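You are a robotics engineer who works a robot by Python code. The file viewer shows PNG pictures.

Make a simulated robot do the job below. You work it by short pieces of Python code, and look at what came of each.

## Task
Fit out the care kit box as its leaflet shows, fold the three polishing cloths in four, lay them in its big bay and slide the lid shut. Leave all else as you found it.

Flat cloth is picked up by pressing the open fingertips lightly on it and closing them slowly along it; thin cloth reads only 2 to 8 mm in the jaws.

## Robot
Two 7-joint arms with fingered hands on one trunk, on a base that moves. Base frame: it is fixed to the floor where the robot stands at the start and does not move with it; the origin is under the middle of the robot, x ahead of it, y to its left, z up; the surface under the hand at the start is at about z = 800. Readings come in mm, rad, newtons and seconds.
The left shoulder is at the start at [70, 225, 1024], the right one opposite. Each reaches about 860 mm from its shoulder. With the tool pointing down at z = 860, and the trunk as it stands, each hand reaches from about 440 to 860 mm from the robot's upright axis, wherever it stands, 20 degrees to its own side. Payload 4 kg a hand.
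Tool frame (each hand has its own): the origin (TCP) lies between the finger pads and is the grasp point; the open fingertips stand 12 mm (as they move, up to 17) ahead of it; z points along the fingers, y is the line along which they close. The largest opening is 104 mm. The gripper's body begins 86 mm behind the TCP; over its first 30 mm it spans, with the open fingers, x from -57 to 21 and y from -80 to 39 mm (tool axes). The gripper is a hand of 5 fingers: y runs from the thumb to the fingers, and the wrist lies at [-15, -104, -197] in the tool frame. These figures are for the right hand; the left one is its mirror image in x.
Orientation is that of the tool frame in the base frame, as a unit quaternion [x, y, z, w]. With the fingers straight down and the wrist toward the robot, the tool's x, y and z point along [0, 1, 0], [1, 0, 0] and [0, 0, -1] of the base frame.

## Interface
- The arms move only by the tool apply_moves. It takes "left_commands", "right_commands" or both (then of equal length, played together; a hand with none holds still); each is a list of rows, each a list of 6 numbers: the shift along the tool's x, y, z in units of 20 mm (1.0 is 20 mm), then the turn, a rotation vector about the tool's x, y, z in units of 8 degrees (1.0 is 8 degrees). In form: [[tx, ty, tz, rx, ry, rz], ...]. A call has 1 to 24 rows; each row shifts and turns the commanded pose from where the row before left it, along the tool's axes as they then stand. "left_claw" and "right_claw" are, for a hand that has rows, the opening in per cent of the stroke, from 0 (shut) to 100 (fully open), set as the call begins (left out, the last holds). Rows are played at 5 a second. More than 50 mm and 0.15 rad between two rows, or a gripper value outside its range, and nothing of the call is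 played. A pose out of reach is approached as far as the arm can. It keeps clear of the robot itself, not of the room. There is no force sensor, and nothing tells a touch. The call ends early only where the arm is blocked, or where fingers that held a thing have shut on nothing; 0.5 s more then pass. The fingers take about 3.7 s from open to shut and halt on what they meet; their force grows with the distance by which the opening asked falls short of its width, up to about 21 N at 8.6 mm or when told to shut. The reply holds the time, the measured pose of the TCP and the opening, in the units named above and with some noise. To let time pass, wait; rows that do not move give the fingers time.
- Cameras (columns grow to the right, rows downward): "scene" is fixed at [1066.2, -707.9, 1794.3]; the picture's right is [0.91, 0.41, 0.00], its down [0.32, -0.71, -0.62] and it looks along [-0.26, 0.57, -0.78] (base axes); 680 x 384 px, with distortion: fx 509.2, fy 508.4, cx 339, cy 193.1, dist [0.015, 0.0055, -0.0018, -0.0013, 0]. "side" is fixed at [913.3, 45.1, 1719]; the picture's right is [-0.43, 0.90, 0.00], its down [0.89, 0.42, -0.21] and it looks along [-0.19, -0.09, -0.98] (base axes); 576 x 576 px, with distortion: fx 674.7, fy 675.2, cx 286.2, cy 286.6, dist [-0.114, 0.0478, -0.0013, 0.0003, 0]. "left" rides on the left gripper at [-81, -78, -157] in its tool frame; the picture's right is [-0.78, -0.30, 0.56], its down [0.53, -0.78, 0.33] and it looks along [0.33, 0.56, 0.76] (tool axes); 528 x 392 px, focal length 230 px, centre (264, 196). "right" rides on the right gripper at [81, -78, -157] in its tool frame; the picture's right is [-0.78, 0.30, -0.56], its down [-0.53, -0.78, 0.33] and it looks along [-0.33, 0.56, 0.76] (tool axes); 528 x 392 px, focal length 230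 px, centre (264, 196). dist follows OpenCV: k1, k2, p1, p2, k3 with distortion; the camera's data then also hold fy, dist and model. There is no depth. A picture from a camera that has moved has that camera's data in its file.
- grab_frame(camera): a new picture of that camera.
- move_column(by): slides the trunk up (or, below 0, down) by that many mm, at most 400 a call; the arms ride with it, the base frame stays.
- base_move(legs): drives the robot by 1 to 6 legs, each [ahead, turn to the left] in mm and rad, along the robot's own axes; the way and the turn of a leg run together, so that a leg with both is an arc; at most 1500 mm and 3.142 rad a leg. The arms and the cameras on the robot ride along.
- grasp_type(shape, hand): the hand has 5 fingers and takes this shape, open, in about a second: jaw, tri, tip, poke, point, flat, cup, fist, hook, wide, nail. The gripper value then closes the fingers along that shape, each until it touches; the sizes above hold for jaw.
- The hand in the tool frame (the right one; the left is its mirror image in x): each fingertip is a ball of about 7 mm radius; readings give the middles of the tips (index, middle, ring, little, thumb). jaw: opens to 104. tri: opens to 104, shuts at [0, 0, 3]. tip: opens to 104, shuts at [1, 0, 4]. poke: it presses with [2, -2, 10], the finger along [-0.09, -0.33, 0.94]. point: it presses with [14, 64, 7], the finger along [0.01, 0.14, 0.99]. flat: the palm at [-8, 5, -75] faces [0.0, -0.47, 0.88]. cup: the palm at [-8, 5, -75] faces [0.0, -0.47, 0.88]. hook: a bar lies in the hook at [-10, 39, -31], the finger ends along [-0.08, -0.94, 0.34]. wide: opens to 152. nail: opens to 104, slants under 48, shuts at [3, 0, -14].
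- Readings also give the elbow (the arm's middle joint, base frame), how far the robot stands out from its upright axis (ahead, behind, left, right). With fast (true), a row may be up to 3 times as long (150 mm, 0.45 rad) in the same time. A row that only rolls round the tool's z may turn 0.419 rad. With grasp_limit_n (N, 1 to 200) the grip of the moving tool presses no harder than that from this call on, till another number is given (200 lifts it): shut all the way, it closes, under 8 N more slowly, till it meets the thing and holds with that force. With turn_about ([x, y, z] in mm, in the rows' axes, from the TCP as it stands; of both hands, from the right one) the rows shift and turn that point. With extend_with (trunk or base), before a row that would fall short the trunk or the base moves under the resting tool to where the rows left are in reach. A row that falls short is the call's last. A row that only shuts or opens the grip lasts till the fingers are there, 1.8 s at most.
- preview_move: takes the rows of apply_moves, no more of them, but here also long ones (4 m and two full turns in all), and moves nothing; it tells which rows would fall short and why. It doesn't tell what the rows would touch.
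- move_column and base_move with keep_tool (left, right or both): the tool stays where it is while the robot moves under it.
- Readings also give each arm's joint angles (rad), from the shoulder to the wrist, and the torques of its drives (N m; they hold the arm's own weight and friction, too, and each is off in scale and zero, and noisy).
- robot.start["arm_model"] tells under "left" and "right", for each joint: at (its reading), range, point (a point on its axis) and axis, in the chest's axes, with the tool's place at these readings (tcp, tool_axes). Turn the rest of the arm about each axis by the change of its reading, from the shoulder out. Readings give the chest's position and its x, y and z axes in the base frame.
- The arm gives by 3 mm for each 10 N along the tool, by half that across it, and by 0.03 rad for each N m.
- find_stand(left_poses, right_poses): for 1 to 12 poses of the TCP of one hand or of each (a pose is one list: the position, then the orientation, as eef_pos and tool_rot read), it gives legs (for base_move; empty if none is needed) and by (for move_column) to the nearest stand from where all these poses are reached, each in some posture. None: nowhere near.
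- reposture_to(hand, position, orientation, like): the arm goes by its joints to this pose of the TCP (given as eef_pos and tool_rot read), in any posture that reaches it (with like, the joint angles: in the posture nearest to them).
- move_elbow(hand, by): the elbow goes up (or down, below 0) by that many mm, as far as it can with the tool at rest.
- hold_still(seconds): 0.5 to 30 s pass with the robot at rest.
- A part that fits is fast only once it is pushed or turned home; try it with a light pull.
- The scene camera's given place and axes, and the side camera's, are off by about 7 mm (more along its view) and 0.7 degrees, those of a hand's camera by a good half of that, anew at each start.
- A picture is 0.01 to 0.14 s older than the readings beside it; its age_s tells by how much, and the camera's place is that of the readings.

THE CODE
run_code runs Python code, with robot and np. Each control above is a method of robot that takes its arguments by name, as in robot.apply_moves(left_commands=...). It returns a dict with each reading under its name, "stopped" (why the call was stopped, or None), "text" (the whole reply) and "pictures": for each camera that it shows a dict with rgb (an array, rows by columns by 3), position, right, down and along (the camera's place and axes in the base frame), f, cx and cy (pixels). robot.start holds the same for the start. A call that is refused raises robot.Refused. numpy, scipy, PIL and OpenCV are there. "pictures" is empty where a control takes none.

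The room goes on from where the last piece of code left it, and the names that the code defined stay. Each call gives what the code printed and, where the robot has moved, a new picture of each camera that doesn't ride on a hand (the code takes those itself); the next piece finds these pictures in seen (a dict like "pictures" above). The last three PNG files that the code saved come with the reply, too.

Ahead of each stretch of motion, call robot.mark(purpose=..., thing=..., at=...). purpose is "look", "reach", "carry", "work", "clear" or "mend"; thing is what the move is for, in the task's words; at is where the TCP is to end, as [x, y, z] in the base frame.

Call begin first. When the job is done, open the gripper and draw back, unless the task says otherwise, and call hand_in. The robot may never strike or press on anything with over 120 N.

Request:
begin()

```text
The code runs in /workdir/runs/start0.
t: 0.0
left_eef_pos: [535.7, 246.1, 996.9]
left_tool_rot: [0.707, 0.707, 0.0, 0.0]
left_grip_width: 103.7
left_shape: jaw
left_fingertips: [[-6.8, 58.3, 2.9], [10.1, 58.7, 4.0], [27.9, 60.2, 0.4], [43.2, 56.5, -18.5], [-0.3, -58.2, 2.4]]
left_joint angles: [1.595, 0.942, -1.038, 1.916, 1.243, -1.693, 0.859]
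left_joint torques: [13.21, -0.99, 7.05, -1.28, -0.47, 0.47, -0.18]
left_elbow: [278.0, 482.0, 1039.0]
right_eef_pos: [465.7, -190.4, 1060.5]
right_tool_rot: [0.707, 0.707, 0.0, 0.0]
right_grip_width: 103.7
right_shape: jaw
right_fingertips: [[5.9, 57.7, 4.1], [-11.4, 59.9, 4.6], [-28.4, 59.5, -0.8], [-43.6, 57.5, -19.5], [0.2, -58.8, 2.1]]
right_joint angles: [2.056, 0.899, -1.337, 2.023, 1.529, -1.71, 1.108]
right_joint torques: [11.49, -3.34, 4.61, -3.08, -0.69, 0.4, -0.03]
right_elbow: [263.0, -471.0, 1131.0]
trunk travel left (down, up): [-519.0, 421.0]
robot x, y, heading: [-1.2, -1.3, 0.001]
stands out: [610.0, 270.0, 560.0, 540.0]
chest position: [0.2, -0.0, 1023.6]
chest axes: [[1.0, 0.0, -0.0002], [0.0, 1.0, 0.0], [0.0002, 0.0, 1.0]]
at 0 s; pictures: scene, side
```

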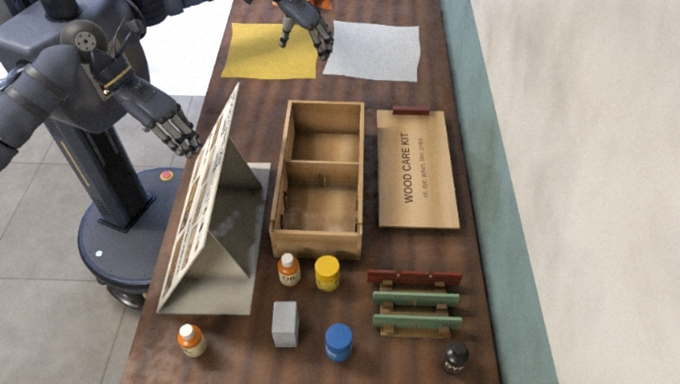

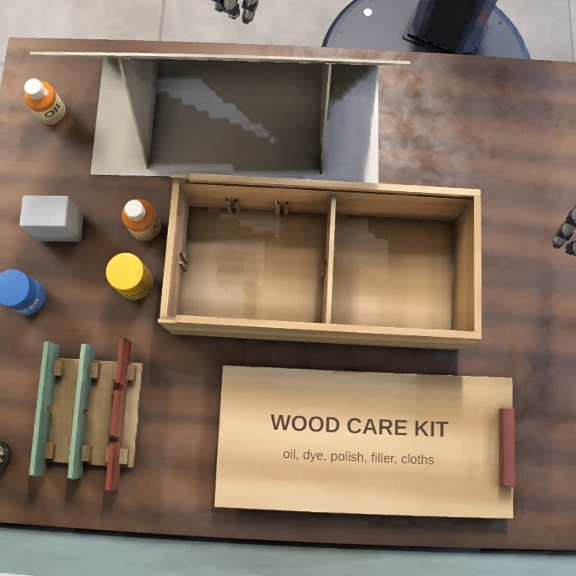

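```python
from PIL import Image
import cv2, json
print(robot.start.keys())
P={}
for c in ['scene','side','left','right']:
    r=robot.grab_frame(camera=c)
    print(r.keys())
    p=r['pictures'][c]
    P[c]=p
    print(c,{k:v for k,v in p.items() if k!='rgb'})
def save(p,name,s=2,box=None):
    im=p['rgb'] if isinstance(p,dict) else p
    im=np.asarray(im).astype(np.uint8)
    if box: im=im[box[1]:box[3],box[0]:box[2]]
    im=cv2.resize(im,None,fx=s,fy=s,interpolation=cv2.INTER_CUBIC)
    Image.fromarray(im).save(name)
save(P['scene'],'scene.png',2.5)
save(P['left'],'left.png',2)
save(P['right'],'right.png',2)
print(json.dumps(robot.start['arm_model'],default=lambda o:o.tolist()))
```

```text
dict_keys(['stopped', 'text', 't', 'left_eef_pos', 'left_tool_rot', 'left_grip_width', 'left_shape', 'left_fingertips', 'left_joint angles', 'left_joint torques', 'left_elbow', 'right_eef_pos', 'right_tool_rot', 'right_grip_width', 'right_shape', 'right_fingertips', 'right_joint angles', 'right_joint torques', 'right_elbow', 'trunk travel left (down, up)', 'robot x, y, heading', 'stands out', 'chest position', 'chest axes', 'pictures', 'arm_model'])
dict_keys(['stopped', 'text', 'taken', 'pictures'])
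scene {'position': array([1066.2, -707.9, 1794.3]), 'right': array([0.9102, 0.4142, 0.    ]), 'down': array([ 0.3237, -0.7112, -0.624 ]), 'along': array([-0.2585,  0.568 , -0.7814]), 'f': 509.2, 'cx': 339.0, 'cy': 193.1, 'fy': 508.4, 'dist': array([ 0.015 ,  0.0055, -0.0018, -0.0013,  0.    ]), 'model': 'radial', 'age_s': 0.039}
dict_keys(['stopped', 'text', 'taken', 'pictures'])
side {'position': array([ 913.3,   45.1, 1719. ]), 'right': array([-0.426 ,  0.9047,  0.    ]), 'down': array([ 0.8853,  0.4168, -0.2063]), 'along': array([-0.1867, -0.0879, -0.9785]), 'f': 674.7, 'cx': 286.2, 'cy': 286.6, 'fy': 675.2, 'dist': array([-0.114 ,  0.0478, -0.0013,  0.0003,  0.    ]), 'model': 'radial', 'age_s': 0.061}
dict_keys(['stopped', 'text', 'taken', 'pictures'])
left {'position': array([ 458. ,  164.5, 1153.6]), 'right': array([-0.2943, -0.7769, -0.5566]), 'down': array([-0.7774,  0.5334, -0.3334]), 'along': array([ 0.5558,  0.3345, -0.761 ]), 'f': 230.1, 'cx': 264.0, 'cy': 196.0, 'age_s': 0.025}
dict_keys(['stopped', 'text', 'taken', 'pictures'])
right {'position': array([ 387.9, -109.3, 1217.6]), 'right': array([ 0.2965, -0.7764,  0.5562]), 'down': array([-0.7763, -0.5351, -0.333 ]), 'along': array([ 0.5562, -0.3331, -0.7613]), 'f': 230.1, 'cx': 264.0, 'cy': 196.0, 'age_s': 0.025}
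{"left": {"at": [1.59541, 0.94283, -1.03812, 1.91672, 1.2432, -1.69349, 0.85835], "range": [[-1.15192, 2.96706], [-0.40143, 2.56563], [-2.56563, 2.56563], [0.03491, 2.51327], [-2.86234, 2.86234], [-2.00713, 2.00713], [-3.00197, 3.00197]], "point": [[69.8, 155.0, 0.1], [69.8, 225.0, 0.1], [128.0, 305.1, 1.5], [277.3, 481.9, 15.4], [337.1, 419.3, 67.7], [430.9, 261.1, 170.8], [464.0, 261.1, 126.9]], "axis": [[0.0, -1.0, 0.0], [-0.0248, 0.0, 0.9997], [-0.5873, -0.8093, -0.0146], [0.4322, -0.2983, -0.851], [-0.4448, 0.7505, -0.4889], [-0.6037, -0.6544, -0.4553], [-0.6022, 0.0, 0.7984]], "slides": [false, false, false, false, false, false, false], "tcp": [535.4, 246.0, -26.4], "tool_axes": [[-0.0007, 1.0, -0.0005], [1.0, 0.0007, 0.0004], [0.0004, -0.0005, -1.0]]}, "right": {"at": [2.05617, 0.89972, -1.33675, 2.02214, 1.52821, -1.71077, 1.10863], "range": [[-1.15192, 2.96706], [-0.40143, 2.56563], [-2.56563, 2.56563], [0.03491, 2.51327], [-2.86234, 2.86234], [-2.00713, 2.00713], [-3.00197, 3.00197]], "point": [[69.8, -155.0, 0.1], [69.8, -225.0, 0.1], [124.3, -302.6, 28.8], [262.6, -471.4, 107.1], [304.1, -392.3, 154.7], [360.9, -205.6, 234.3], [393.9, -205.5, 190.4]], "axis": [[0.0, -1.0, 0.0], [0.4667, 0.0, -0.8844], [0.55, -0.7831, 0.2902], [-0.6146, -0.1442, 0.7755], [0.269, 0.8859, 0.3779], [0.7147, -0.4466, 0.5382], [0.6017, 0.0005, -0.7987]], "slides": [false, false, false, false, false, false, false], "tcp": [465.3, -190.4, 37.1], "tool_axes": [[0.0004, 1.0, 0.0009], [1.0, -0.0004, -0.0001], [-0.0001, 0.0009, -1.0]]}}
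at 0 s; pictures: scene.png, left.png, right.png
```

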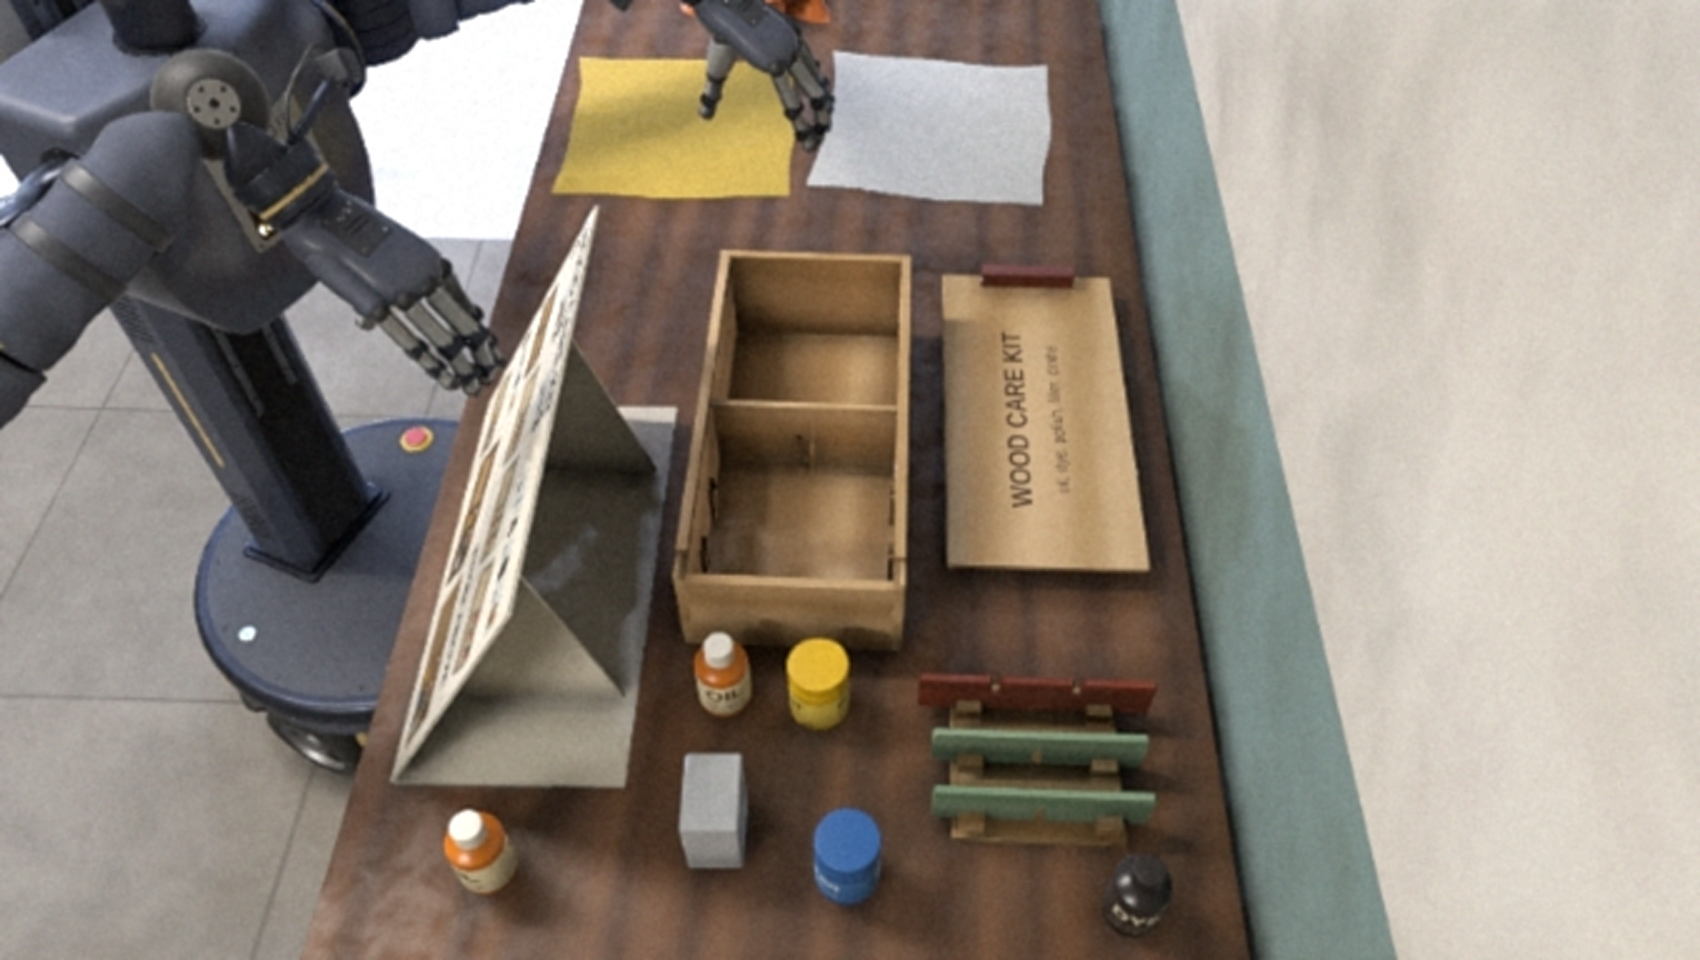

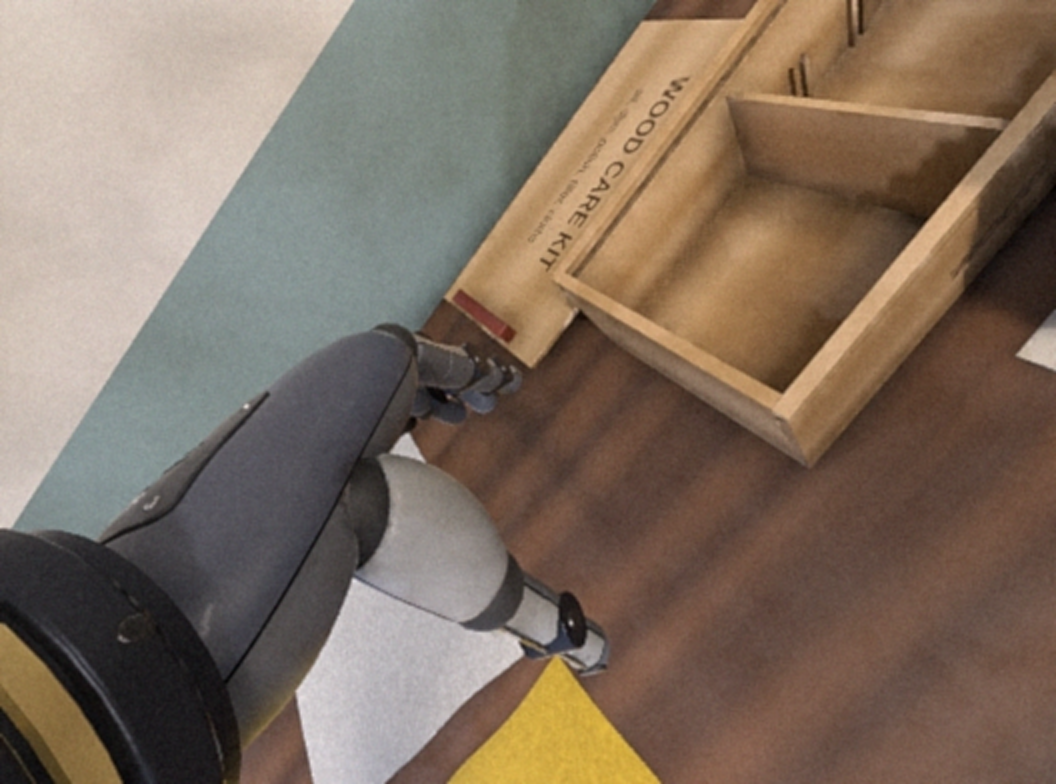

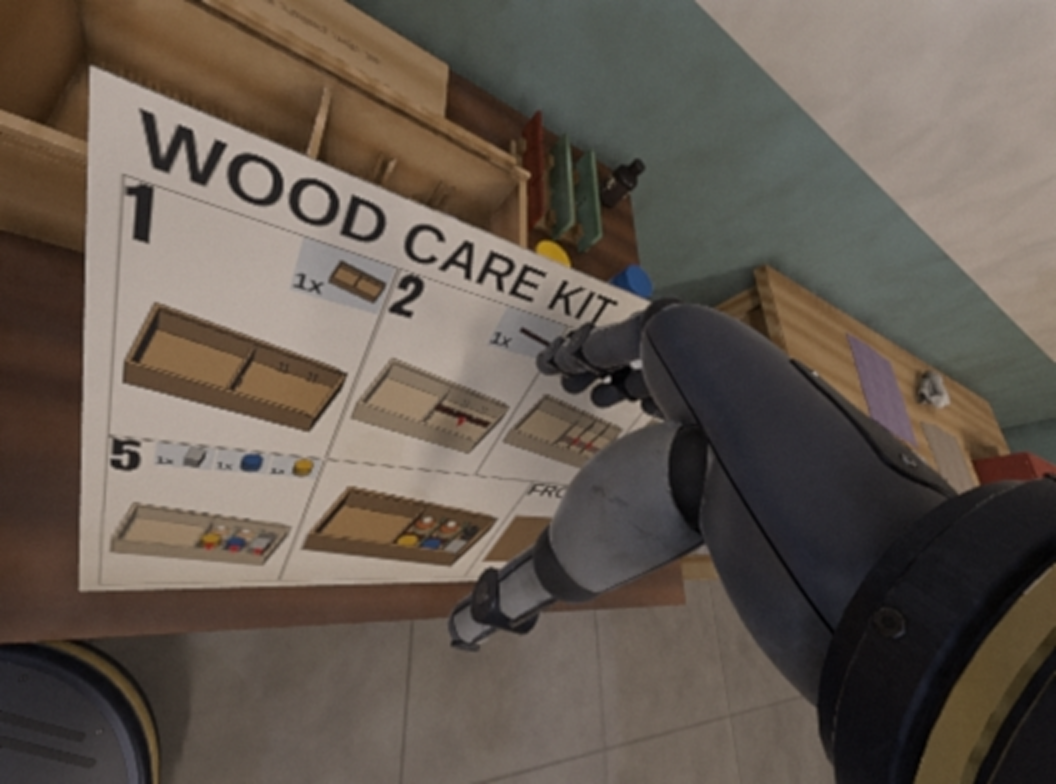

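```python
from scipy.spatial.transform import Rotation as Rot
def camK(p):
    return np.array([[p['f'],0,p['cx']],[0,p.get('fy',p['f']),p['cy']],[0,0,1.]])
def camD(p):
    return np.array(p['dist'],float) if 'dist' in p else np.zeros(5)
def camR(p):
    R=np.array([p['right'],p['down'],p['along']],float)
    U,S,Vt=np.linalg.svd(R); return U@Vt
def ray(p,uv):
    x=cv2.undistortPoints(np.array([[uv]],float),camK(p),camD(p))[0,0]
    d=camR(p).T@np.array([x[0],x[1],1.]); return np.array(p['position'],float),d/np.linalg.norm(d)
def onz(p,uv,z):
    o,d=ray(p,uv); return o+d*(z-o[2])/d[2]
def proj(p,X):
    X=np.atleast_2d(np.array(X,float)); Xc=(X-np.array(p['position']))@camR(p).T
    uv,_=cv2.projectPoints(Xc,np.zeros(3),np.zeros(3),camK(p),camD(p)); return uv[:,0]
def tri(*obs):
    A=np.zeros((3,3));b=np.zeros(3);rs=[]
    for p,uv in obs:
        o,d=ray(p,uv);M=np.eye(3)-np.outer(d,d);A+=M;b+=M@o;rs.append((o,M))
    X=np.linalg.solve(A,b)
    return X,[round(float(np.linalg.norm(M@(X-o))),1) for o,M in rs]
def avg(c,n=6):
    ims=[]
    for i in range(n):
        p=robot.grab_frame(camera=c)['pictures'][c]; ims.append(p['rgb'].astype(float))
    p=dict(p); p['rgb']=np.clip(np.mean(ims,0),0,255).astype(np.uint8); return p
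for c in ['scene','side','left','right']: P[c]=avg(c,8)
P0=dict(P)
save(P['side'],'side.png',2.5)
save(P['right'],'right.png',4,(30,20,330,310))
save(P['scene'],'scene.png',5,(140,70,400,384))
```

```text
at 0 s; pictures: side.png, right.png, scene.png
```

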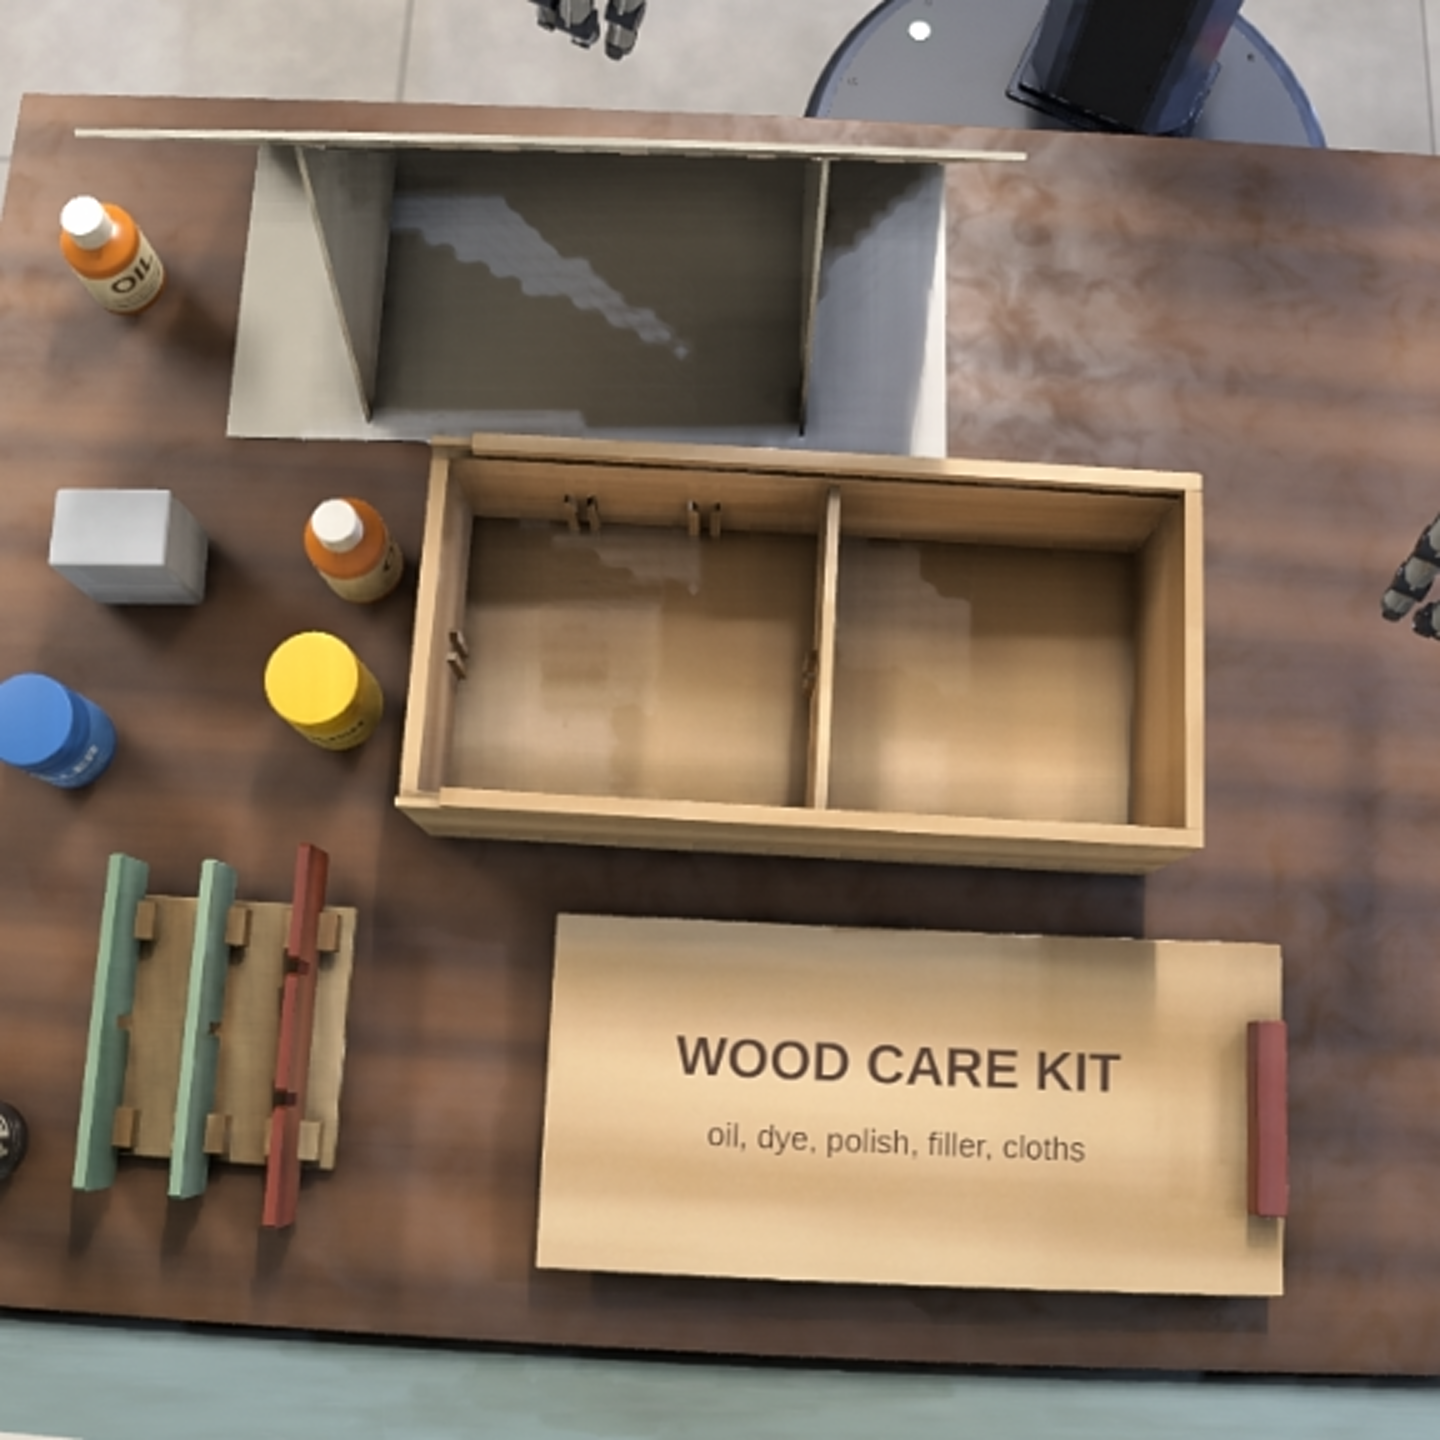

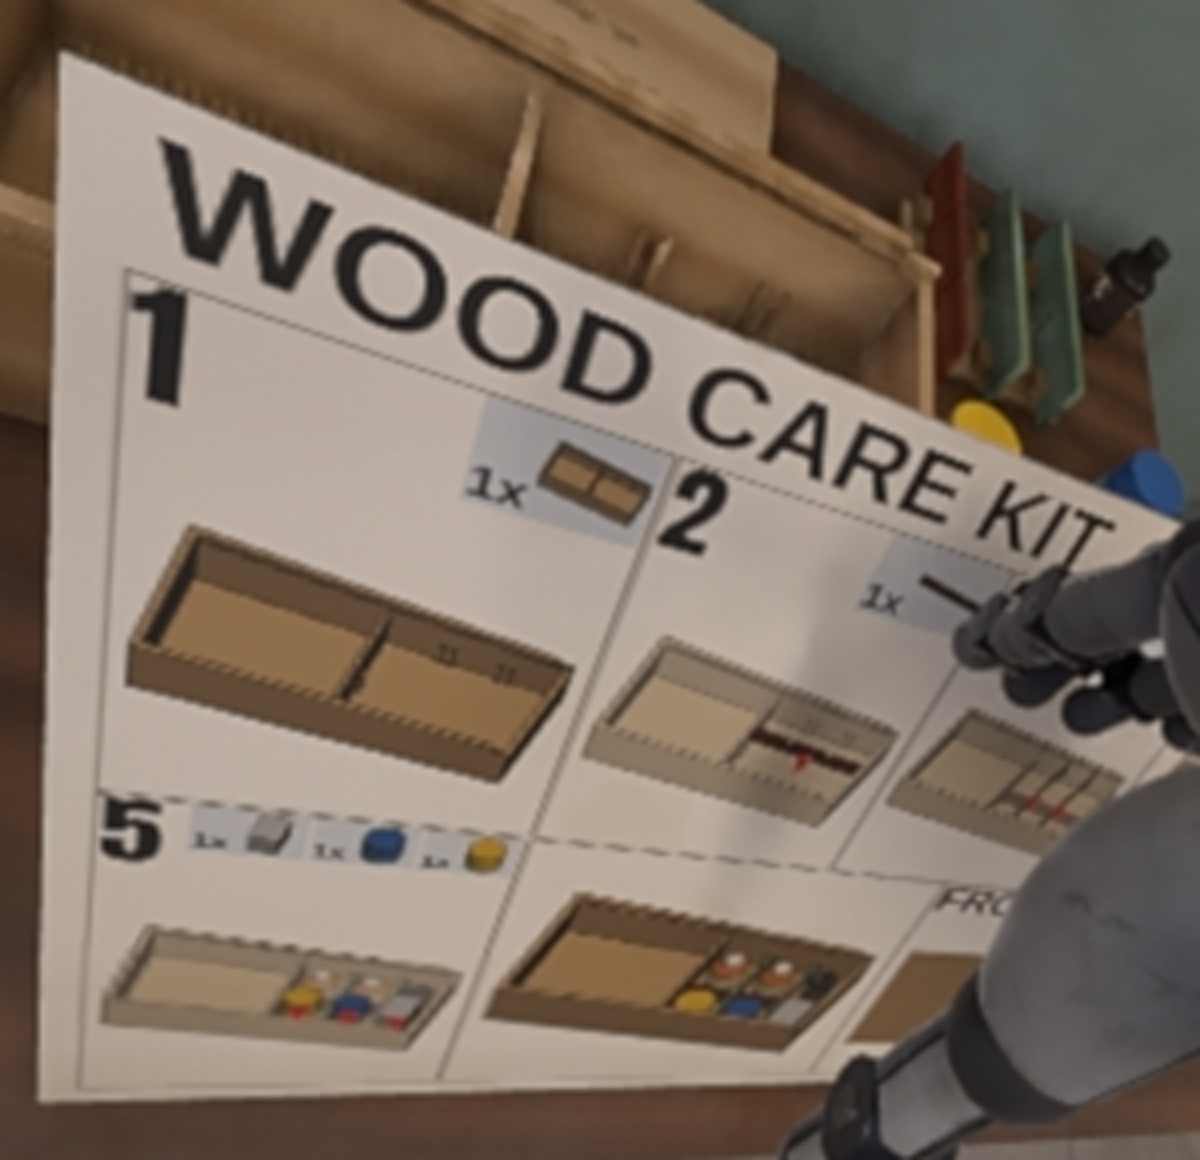

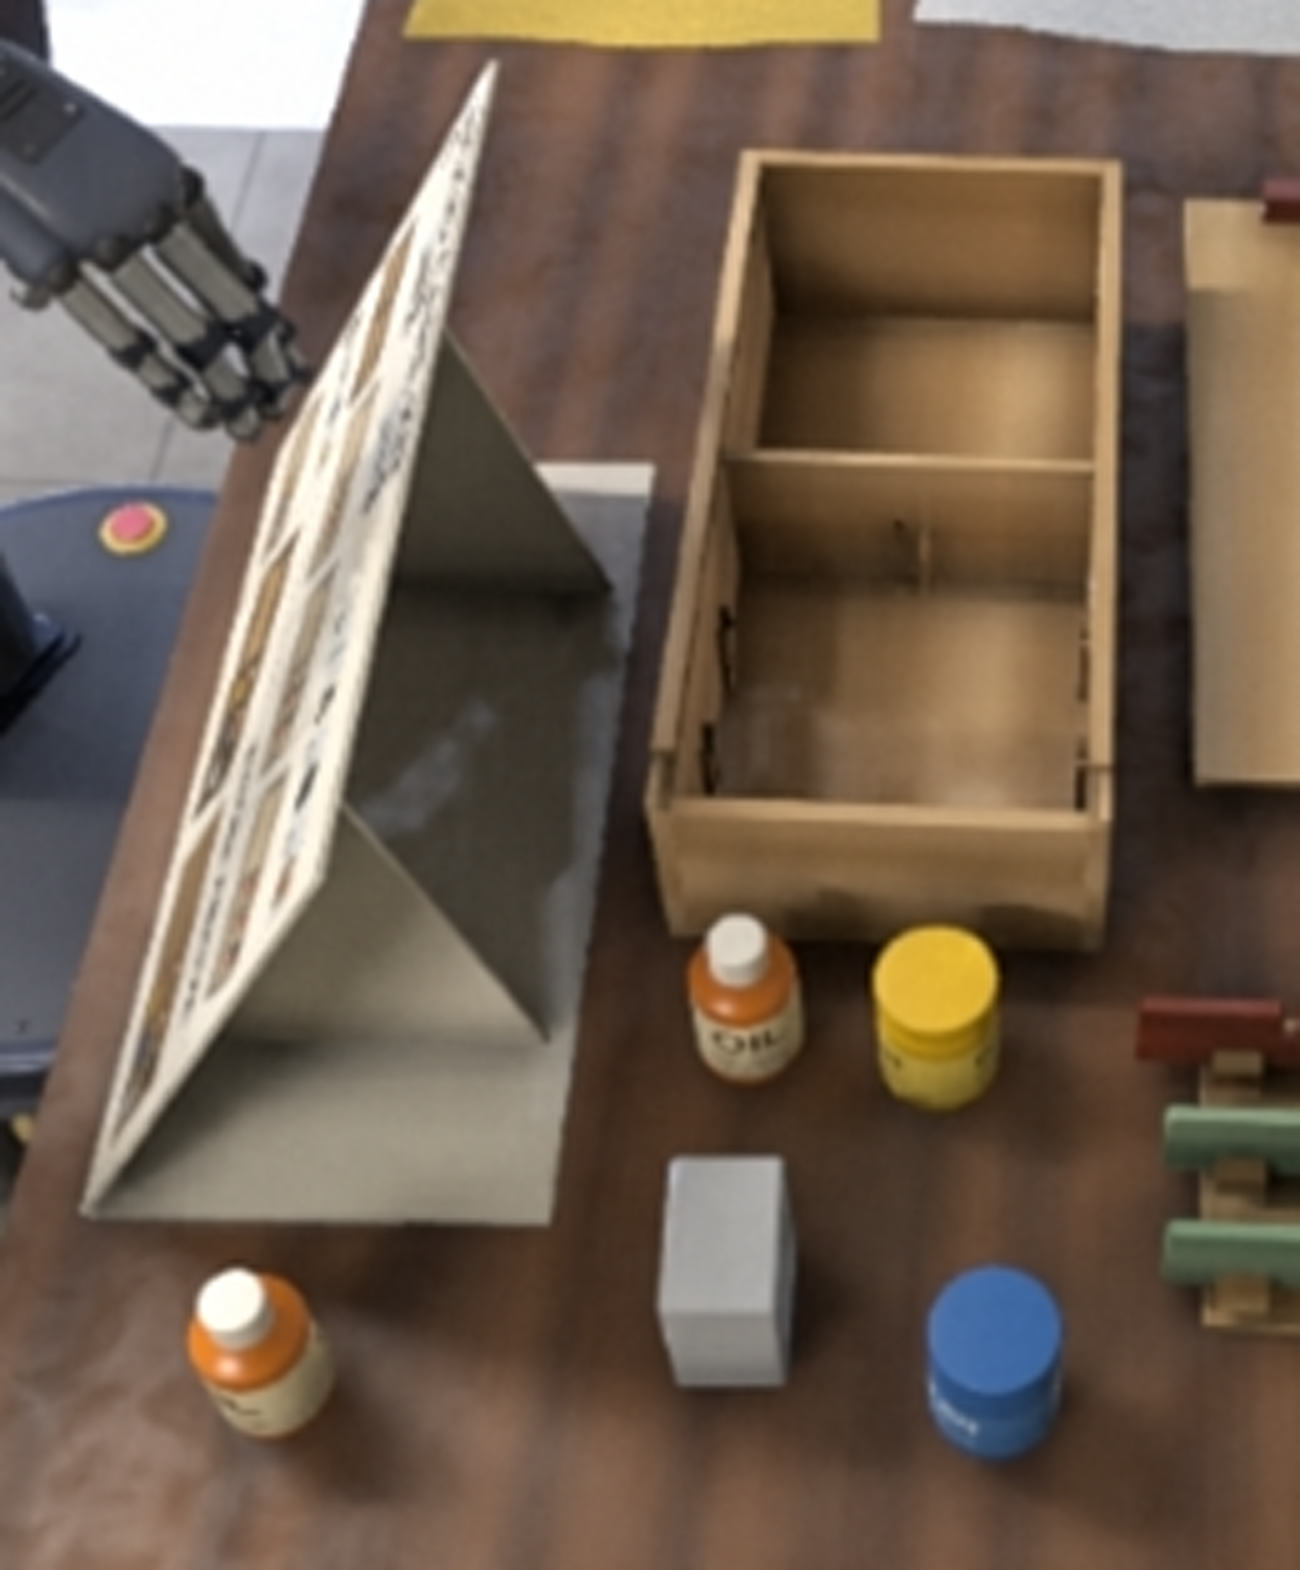

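```python
def px(uv,s,off=(0,0)): return ((uv[0]+0.5)/s-0.5+off[0],(uv[1]+0.5)/s-0.5+off[1])
sd=lambda u,v:(P0['side'],px((u,v),2.5))
sc=lambda u,v:(P0['scene'],px((u,v),5,(140,70)))
sc2=lambda u,v:(P0['scene'],px((u,v),2.5))
rr=lambda u,v:(P0['right'],px((u,v),4,(30,20)))
ll=lambda u,v:(P0['left'],px((u,v),2))
np.set_printoptions(precision=1,suppress=True,linewidth=150)
pts={
'box NL':[sd(1201,475),sc(742,151)],
'box FL':[sd(1203,846),sc(1120,160)],
'box FL3':[sd(1203,846),sc(1120,160),ll(553,277)],
'box NL3':[sd(1201,475),sc(742,151),ll(790,418)],
'box FL bot':[sd(1145,873),ll(580,312)],
'box NR rail end':[sd(473,433),sc(652,748)],
'box FR rail end':[sd(440,807),sc(1113,768)],
'box FR bot':[sd(434,835),sc(1103,948)],
'leaf TL':[sd(1026,156),sc(496,62),rr(60,50)],
'leaf TR':[sd(75,133),sc(325,880)],
'leaf base FR':[sd(228,436),sc(551,1224)],
'leaf BL':[sc(262,490),rr(38,1103)],
'lid NL':[sd(1281,945),sc2(942,276)],
'lid FL':[sd(1283,1295),sc2(1109,278)],
'lid NR':[sd(558,913),sc2(948,566)],
'lid FR':[sd(537,1267),sc2(1149,570)],
'oil1':[sd(336,521),sc(737,937)],
'oil2':[sd(84,217),sc(232,1298)],
'yellow':[sd(311,678),sc(936,979)],
'blue':[sd(27,719),sc(995,1330)],
'grey':[sd(169,490),sc(671,1157)],
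'grey2':[sd(50,565),sc(777,1313)],
'red N':[sd(305,846),sc2(921,676)],
'red F':[sd(270,1226),sc2(1157,685)],
'g1 N':[sd(210,861),sc2(934,731)],
'g1 F':[sd(176,1196),sc2(1148,738)],
'g2 N':[sd(117,855),sc2(933,789)],
'g2 F':[sd(80,1188),sc2(1154,796)],
}
X={}
for k,o in pts.items():
    X[k],e=tri(*o); print(k,X[k],e)
```

```text
box NL [544.  139.5 932.4] [5.1, 5.1]
box FL [720.1 208.1 937.8] [2.7, 2.7]
box FL3 [712.2 218.8 916.7] [7.6, 8.3, 5.4]
box NL3 [535.6 146.4 919.2] [8.2, 6.0, 3.8]
box FL bot [725.1 216.6 841.8] [10.6, 10.6]
box NR rail end [ 678.9 -199.6  924.3] [3.0, 3.0]
box FR rail end [ 856.5 -127.6  922.7] [1.0, 1.0]
box FR bot [ 864.1 -147.3  813.1] [0.8, 0.8]
leaf TL [ 505.1    3.  1071.8] [5.2, 6.3, 3.0]
leaf TR [ 671.1 -378.3 1070.7] [2.3, 2.3]
leaf base FR [ 708.1 -363.   810.3] [2.0, 2.0]
leaf BL [362.8 -61.1 803.9] [9.1, 9.1]
lid NL [729.9 283.  851.7] [2.4, 2.4]
lid FL [895. 349. 857.] [0.1, 0.1]
lid NR [874.2 -64.3 840. ] [0.9, 0.9]
lid FR [1041.     5.3  842.3] [0.6, 0.6]
oil1 [ 743.6 -251.2  894.4] [2.5, 2.5]
oil2 [ 645.5 -465.4  889. ] [3.5, 3.5]
yellow [ 821.9 -227.9  880.3] [1.6, 1.6]
blue [ 905.5 -354.4  876.8] [0.8, 0.8]
grey [ 763.6 -344.7  883.1] [2.6, 2.6]
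grey2 [ 828.3 -383.6  880. ] [0.7, 0.7]
red N [ 900.3 -194.1  864.6] [1.1, 1.1]
red F [1079.1 -121.7  864.7] [1.6, 1.6]
g1 N [ 928.8 -235.9  862.6] [0.9, 0.9]
g1 F [1086.6 -171.4  864. ] [0.9, 0.9]
g2 N [ 947.1 -282.3  861. ] [1.1, 1.1]
g2 F [1105.1 -217.6  863.1] [0.8, 0.8]
at 0 s; pictures: none, as the robot has not moved
```

```python
import time, os
print(os.cpu_count())
print([m for m in dir(robot) if not m.startswith('_')])
r=robot.preview_move(right_commands=[[1,0,0,0,0,0],[0,5,0,0,0,0],[0,15,0,0,0,0]])
print(r)
# table edges
for nm,uv in [('near R corner',(22,95)),('near L',(1438,155)),('far R',(2,1306)),('far L',(1438,1374)),('right edge',(1,218))]:
    print(nm,onz(*sd(*uv),805))
for nm,uv in [('near',(300,958)),('near',(583,2)),('far',(1252,958)),('far',(1101,2))]:
    print(nm,onz(*sc2(*uv),805))
for nm,uv in [('corner',(684,603)),('o1',(765,266)),('o2',(995,410)),('o3',(700,575)),('o4',(790,385))]:
    print(nm,onz(*rr(*((np.array(uv)/2-(30,20))*4)),805))
save(P['right'],'right.png',4,(300,100,528,392))
save(P['scene'],'scene.png',5,(190,0,450,100))
save(P['side'],'side.png',6,(140,160,360,350))
```

```text
2
['Refused', 'start']
{'stopped': None, 'text': 'right hand would fall short: row 3 (row 3: the arm is stretched; short by 96.0 mm and 0.0 rad; no clear posture reaches the last pose from here; it does with the base 100.0 mm ahead and 0.0 to the left and the trunk moved by 300.0; with extend_with the robot looks for a place from which the rows are in reach)\nright fingertips at the last pose, as now bent (base frame): [[923.0, -165.0, 1057.0], [924.0, -182.0, 1056.0], [924.0, -199.0, 1060.0], [922.0, -214.0, 1079.0], [806.0, -171.0, 1059.0]]', 'right hand would fall short': 'row 3 (row 3: the arm is stretched; short by 96.0 mm and 0.0 rad; no clear posture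 reaches the last pose from here; it does with the base 100.0 mm ahead and 0.0 to the left and the trunk moved by 300.0; with extend_with the robot looks for a place from which the rows are in reach)', 'right fingertips at the last pose, as now bent (base frame)': [[923.0, -165.0, 1057.0], [924.0, -182.0, 1056.0], [924.0, -199.0, 1060.0], [922.0, -214.0, 1079.0], [806.0, -171.0, 1059.0]], 'pictures': {}}
near R corner [ 565.9 -595.5  805. ]
near L [230.6 214.4 805. ]
far R [1190.7 -244.5  805. ]
far L [897.8 459.8 805. ]
right edge [ 644. -563.  805.]
near [ 551.1 -584.8  805. ]
near [ 36.  650.3 805. ]
far [1213.2 -284.7  805. ]
far [703.4 955.6 805. ]
corner [ 559.3 -586.5  805. ]
o1 [1378.6 -736.9  805. ]
o2 [ 2011.3 -2345.2   805. ]
o3 [ 603.8 -610.6  805. ]
o4 [1079.6 -826.5  805. ]
at 0 s; pictures: scene, side, right.png, scene.png, side.png
```

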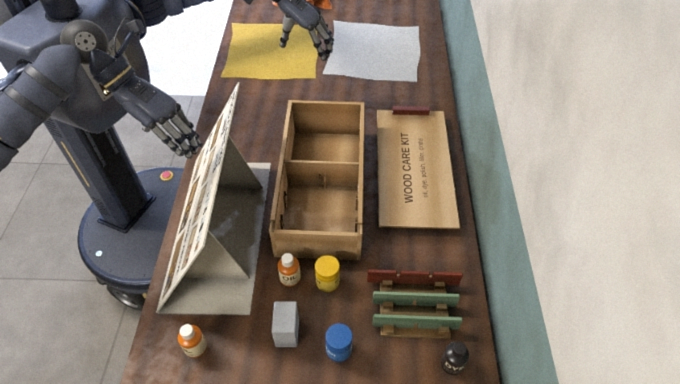

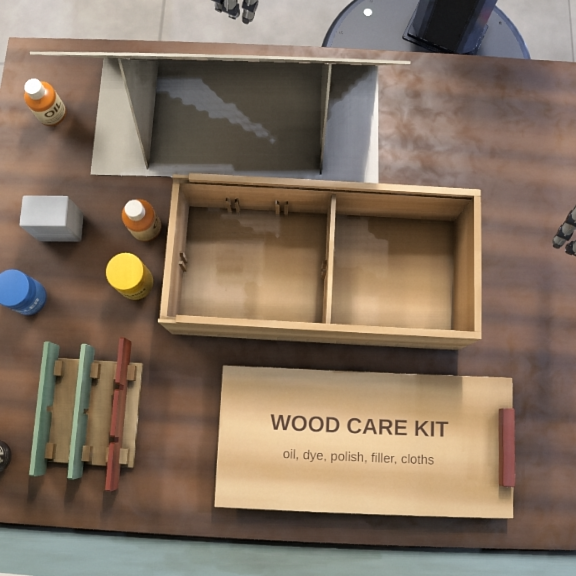

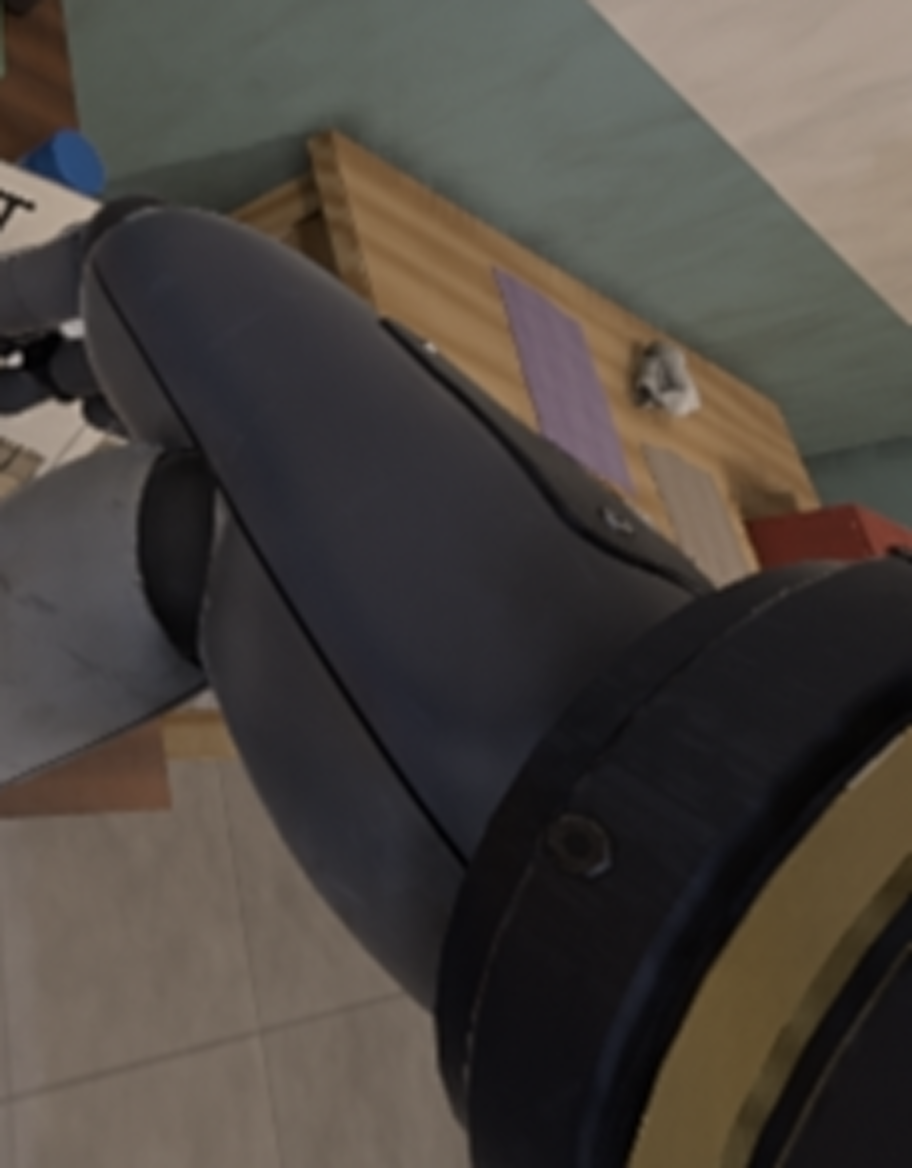

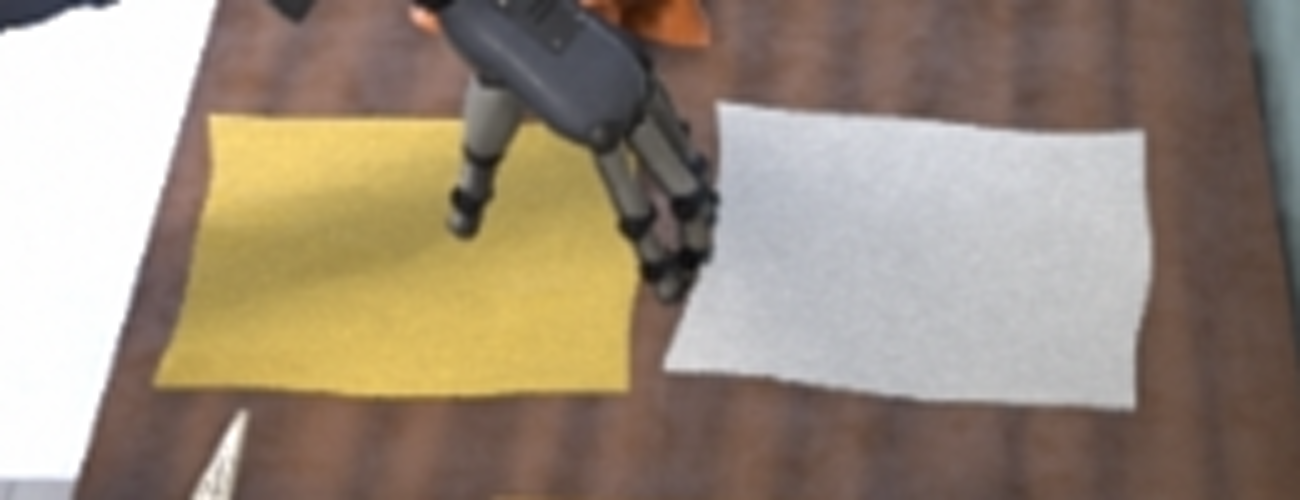

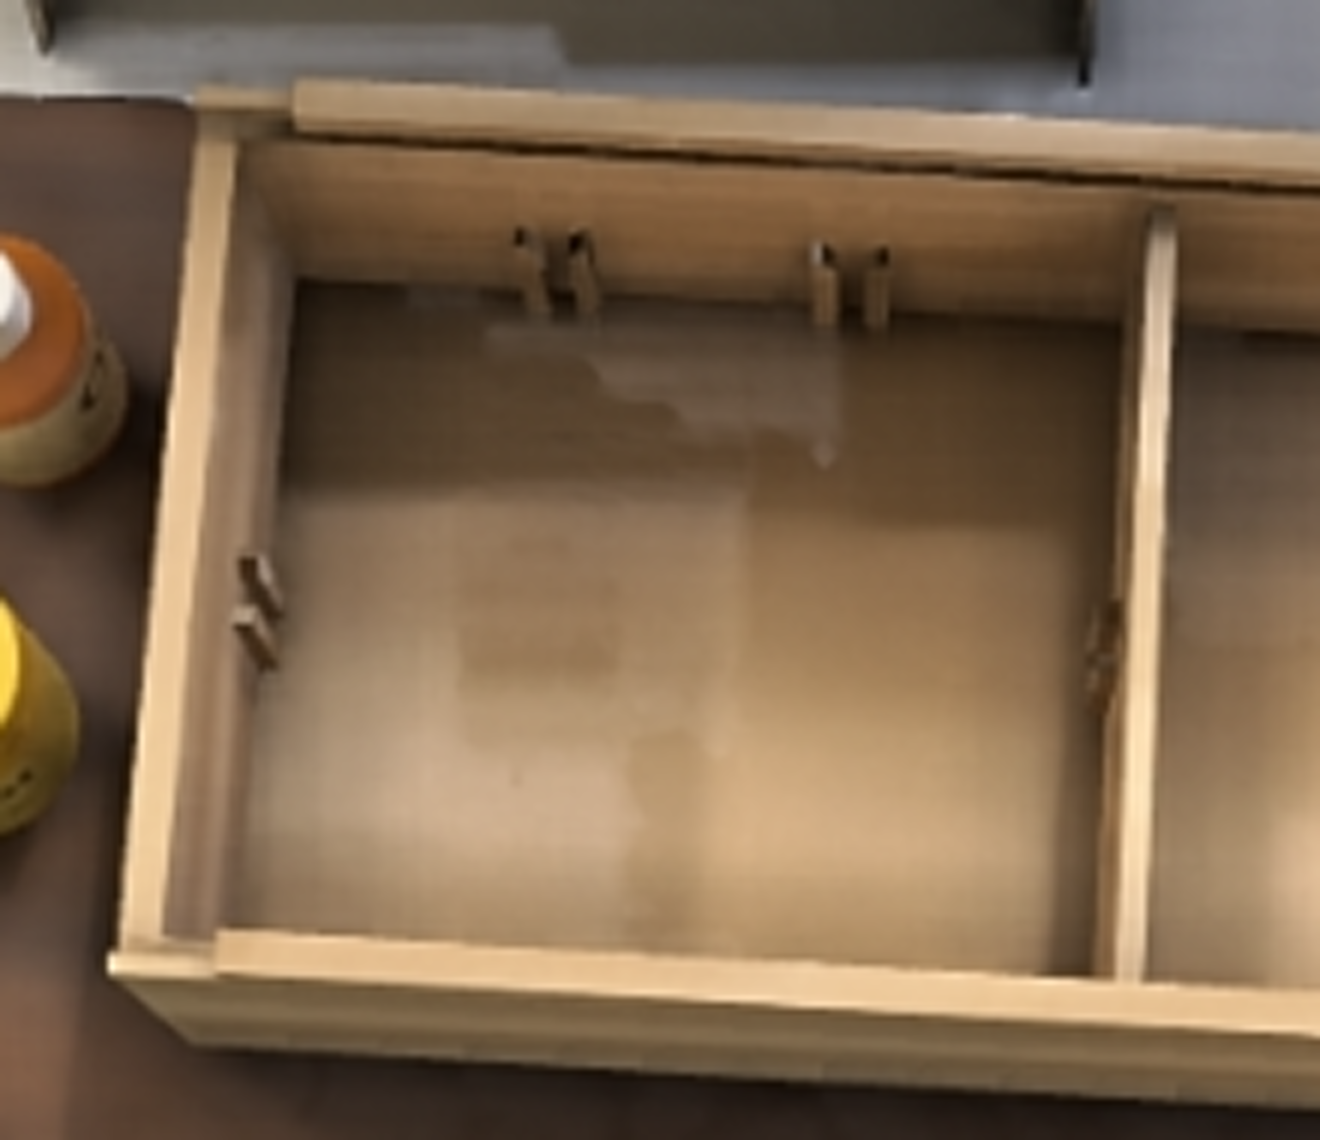

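```python
lib=r'''
import numpy as np, cv2
from PIL import Image
from scipy.spatial.transform import Rotation as Rot, Slerp
from scipy.optimize import least_squares
def rotv(v):
    v=np.asarray(v,float); t=np.linalg.norm(v)
    if t<1e-12: return np.eye(3)
    k=v/t; K=np.array([[0,-k[2],k[1]],[k[2],0,-k[0]],[-k[1],k[0],0]])
    return np.eye(3)+np.sin(t)*K+(1-np.cos(t))*K@K
def Rz(d): return rotv([0,0,np.radians(d)])
def Rx(d): return rotv([np.radians(d),0,0])
def Ry(d): return rotv([0,np.radians(d),0])
def logR(R): return Rot.from_matrix(R).as_rotvec()
def q2R(q): return Rot.from_quat(np.array(q,float)).as_matrix()
def R2q(R): return Rot.from_matrix(R).as_quat()
TH=22.6
RT=Rz(TH)          # table -> base
def t2b(p): return np.asarray(p,float)@RT.T
def b2t(p): return np.asarray(p,float)@RT
DOWN=np.array([[0,1,0],[1,0,0],[0,0,-1.]])
def ori(yaw=0,pitch=0,roll=0):
    # table frame; yaw: heading of tool y; pitch>0: fingers point ahead (wrist lower, farther back); roll about tool y
    return Rz(yaw)@DOWN@Rx(-pitch)@Ry(roll)
class Arm:
    def __init__(s,m):
        s.at=np.array(m['at']); s.rng=np.array(m['range']); s.pt=np.array(m['point']); s.ax=np.array(m['axis'])
        s.ax/=np.linalg.norm(s.ax,axis=1)[:,None]
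        s.tcp=np.array(m['tcp']); U,S,V=np.linalg.svd(np.array(m['tool_axes']).T); s.R=U@V
    def fk(s,q):
        R=np.eye(3);t=np.zeros(3);pts=[];axs=[]
        for i in range(7):
            pts.append(R@s.pt[i]+t);axs.append(R@s.ax[i])
            Ri=rotv(s.ax[i]*(q[i]-s.at[i])); t=t+R@(s.pt[i]-Ri@s.pt[i]); R=R@Ri
        return R@s.tcp+t,R@s.R,np.array(pts),np.array(axs)
    def ik(s,p,R,q0,it=60,elb=None,w=0.0):
        q=np.array(q0,float)
        for k in range(it):
            pp,RR,pts,axs=s.fk(q)
            e=np.r_[(p-pp)/300,logR(R@RR.T)]
            if np.linalg.norm(e)<1e-4: break
            J=np.vstack([np.cross(axs,pp-pts).T/300,axs.T])
            dq=J.T@np.linalg.solve(J@J.T+1e-3*np.eye(6),e)
            n=np.abs(dq).max()
            if n>0.4: dq*=0.4/n
            q=np.clip(q+dq,s.rng[:,0]+0.02,s.rng[:,1]-0.02)
        return q,np.linalg.norm(e)
'''
open('lib1.py','w').write(lib); exec(lib)
ARM={h:Arm(robot.start['arm_model'][h]) for h in ['left','right']}
S=dict(robot.start)
print(ori(0,10)[:,2])
im=cv2.resize(P['scene']['rgb'],None,fx=4,fy=4,interpolation=cv2.INTER_CUBIC)
for h in ARM:
    p,R,pts,axs=ARM[h].fk(S[h+'_joint angles'])
    ch=np.array(S['chest position'])
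    W=pts+ch
    print(h,b2t(W), (pts[5:]-p)@R, axs[6]@R)
    for w in W:
        uv=(proj(P['scene'],w)[0]+.5)*4-.5; d=(w-P['scene']['position'])@P['scene']['along']
        cv2.circle(im,tuple(int(x) for x in uv),int(45*509/d*4),(255,0,0),1); cv2.circle(im,tuple(int(x) for x in uv),3,(255,0,0),-1)
    for f in S[h+'_fingertips']:
        w=np.array(S[h+'_eef_pos'])+q2R(S[h+'_tool_rot'])@f
        uv=(proj(P['scene'],w)[0]+.5)*4-.5; d=(w-P['scene']['position'])@P['scene']['along']
        cv2.circle(im,tuple(int(x) for x in uv),int(7*509/d*4),(0,255,0),1)
    uv=(proj(P['scene'],P[h]['position'])[0]+.5)*4-.5;cv2.circle(im,tuple(int(x) for x in uv),5,(0,255,255),-1)
Image.fromarray(im[:1300,:1500]).save('ov.png')
```

```text
[ 0.2  0.  -1. ]
left [[ 124.2  116.2 1023.7]
 [ 151.1  180.8 1023.7]
 [ 235.6  232.3 1025.1]
 [ 441.5  338.  1038.9]
 [ 472.7  257.2 1091.2]
 [ 498.5   75.1 1194.3]
 [ 529.1   62.4 1150.4]] [[  15.1 -104.4 -197.2]
 [  15.1  -71.3 -153.3]] [ 0.  -0.6 -0.8]
right [[   5.1 -170.  1023.7]
 [ -21.8 -234.6 1023.7]
 [  -1.3 -327.2 1052.4]
 [  61.7 -536.1 1130.7]
 [ 130.4 -478.9 1178.3]
 [ 254.4 -328.2 1257.7]
 [ 284.9 -340.7 1213.7]] [[ -15.1 -104.4 -197.2]
 [ -15.   -71.4 -153.3]] [0.  0.6 0.8]
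at 0 s; pictures: ov.png
```

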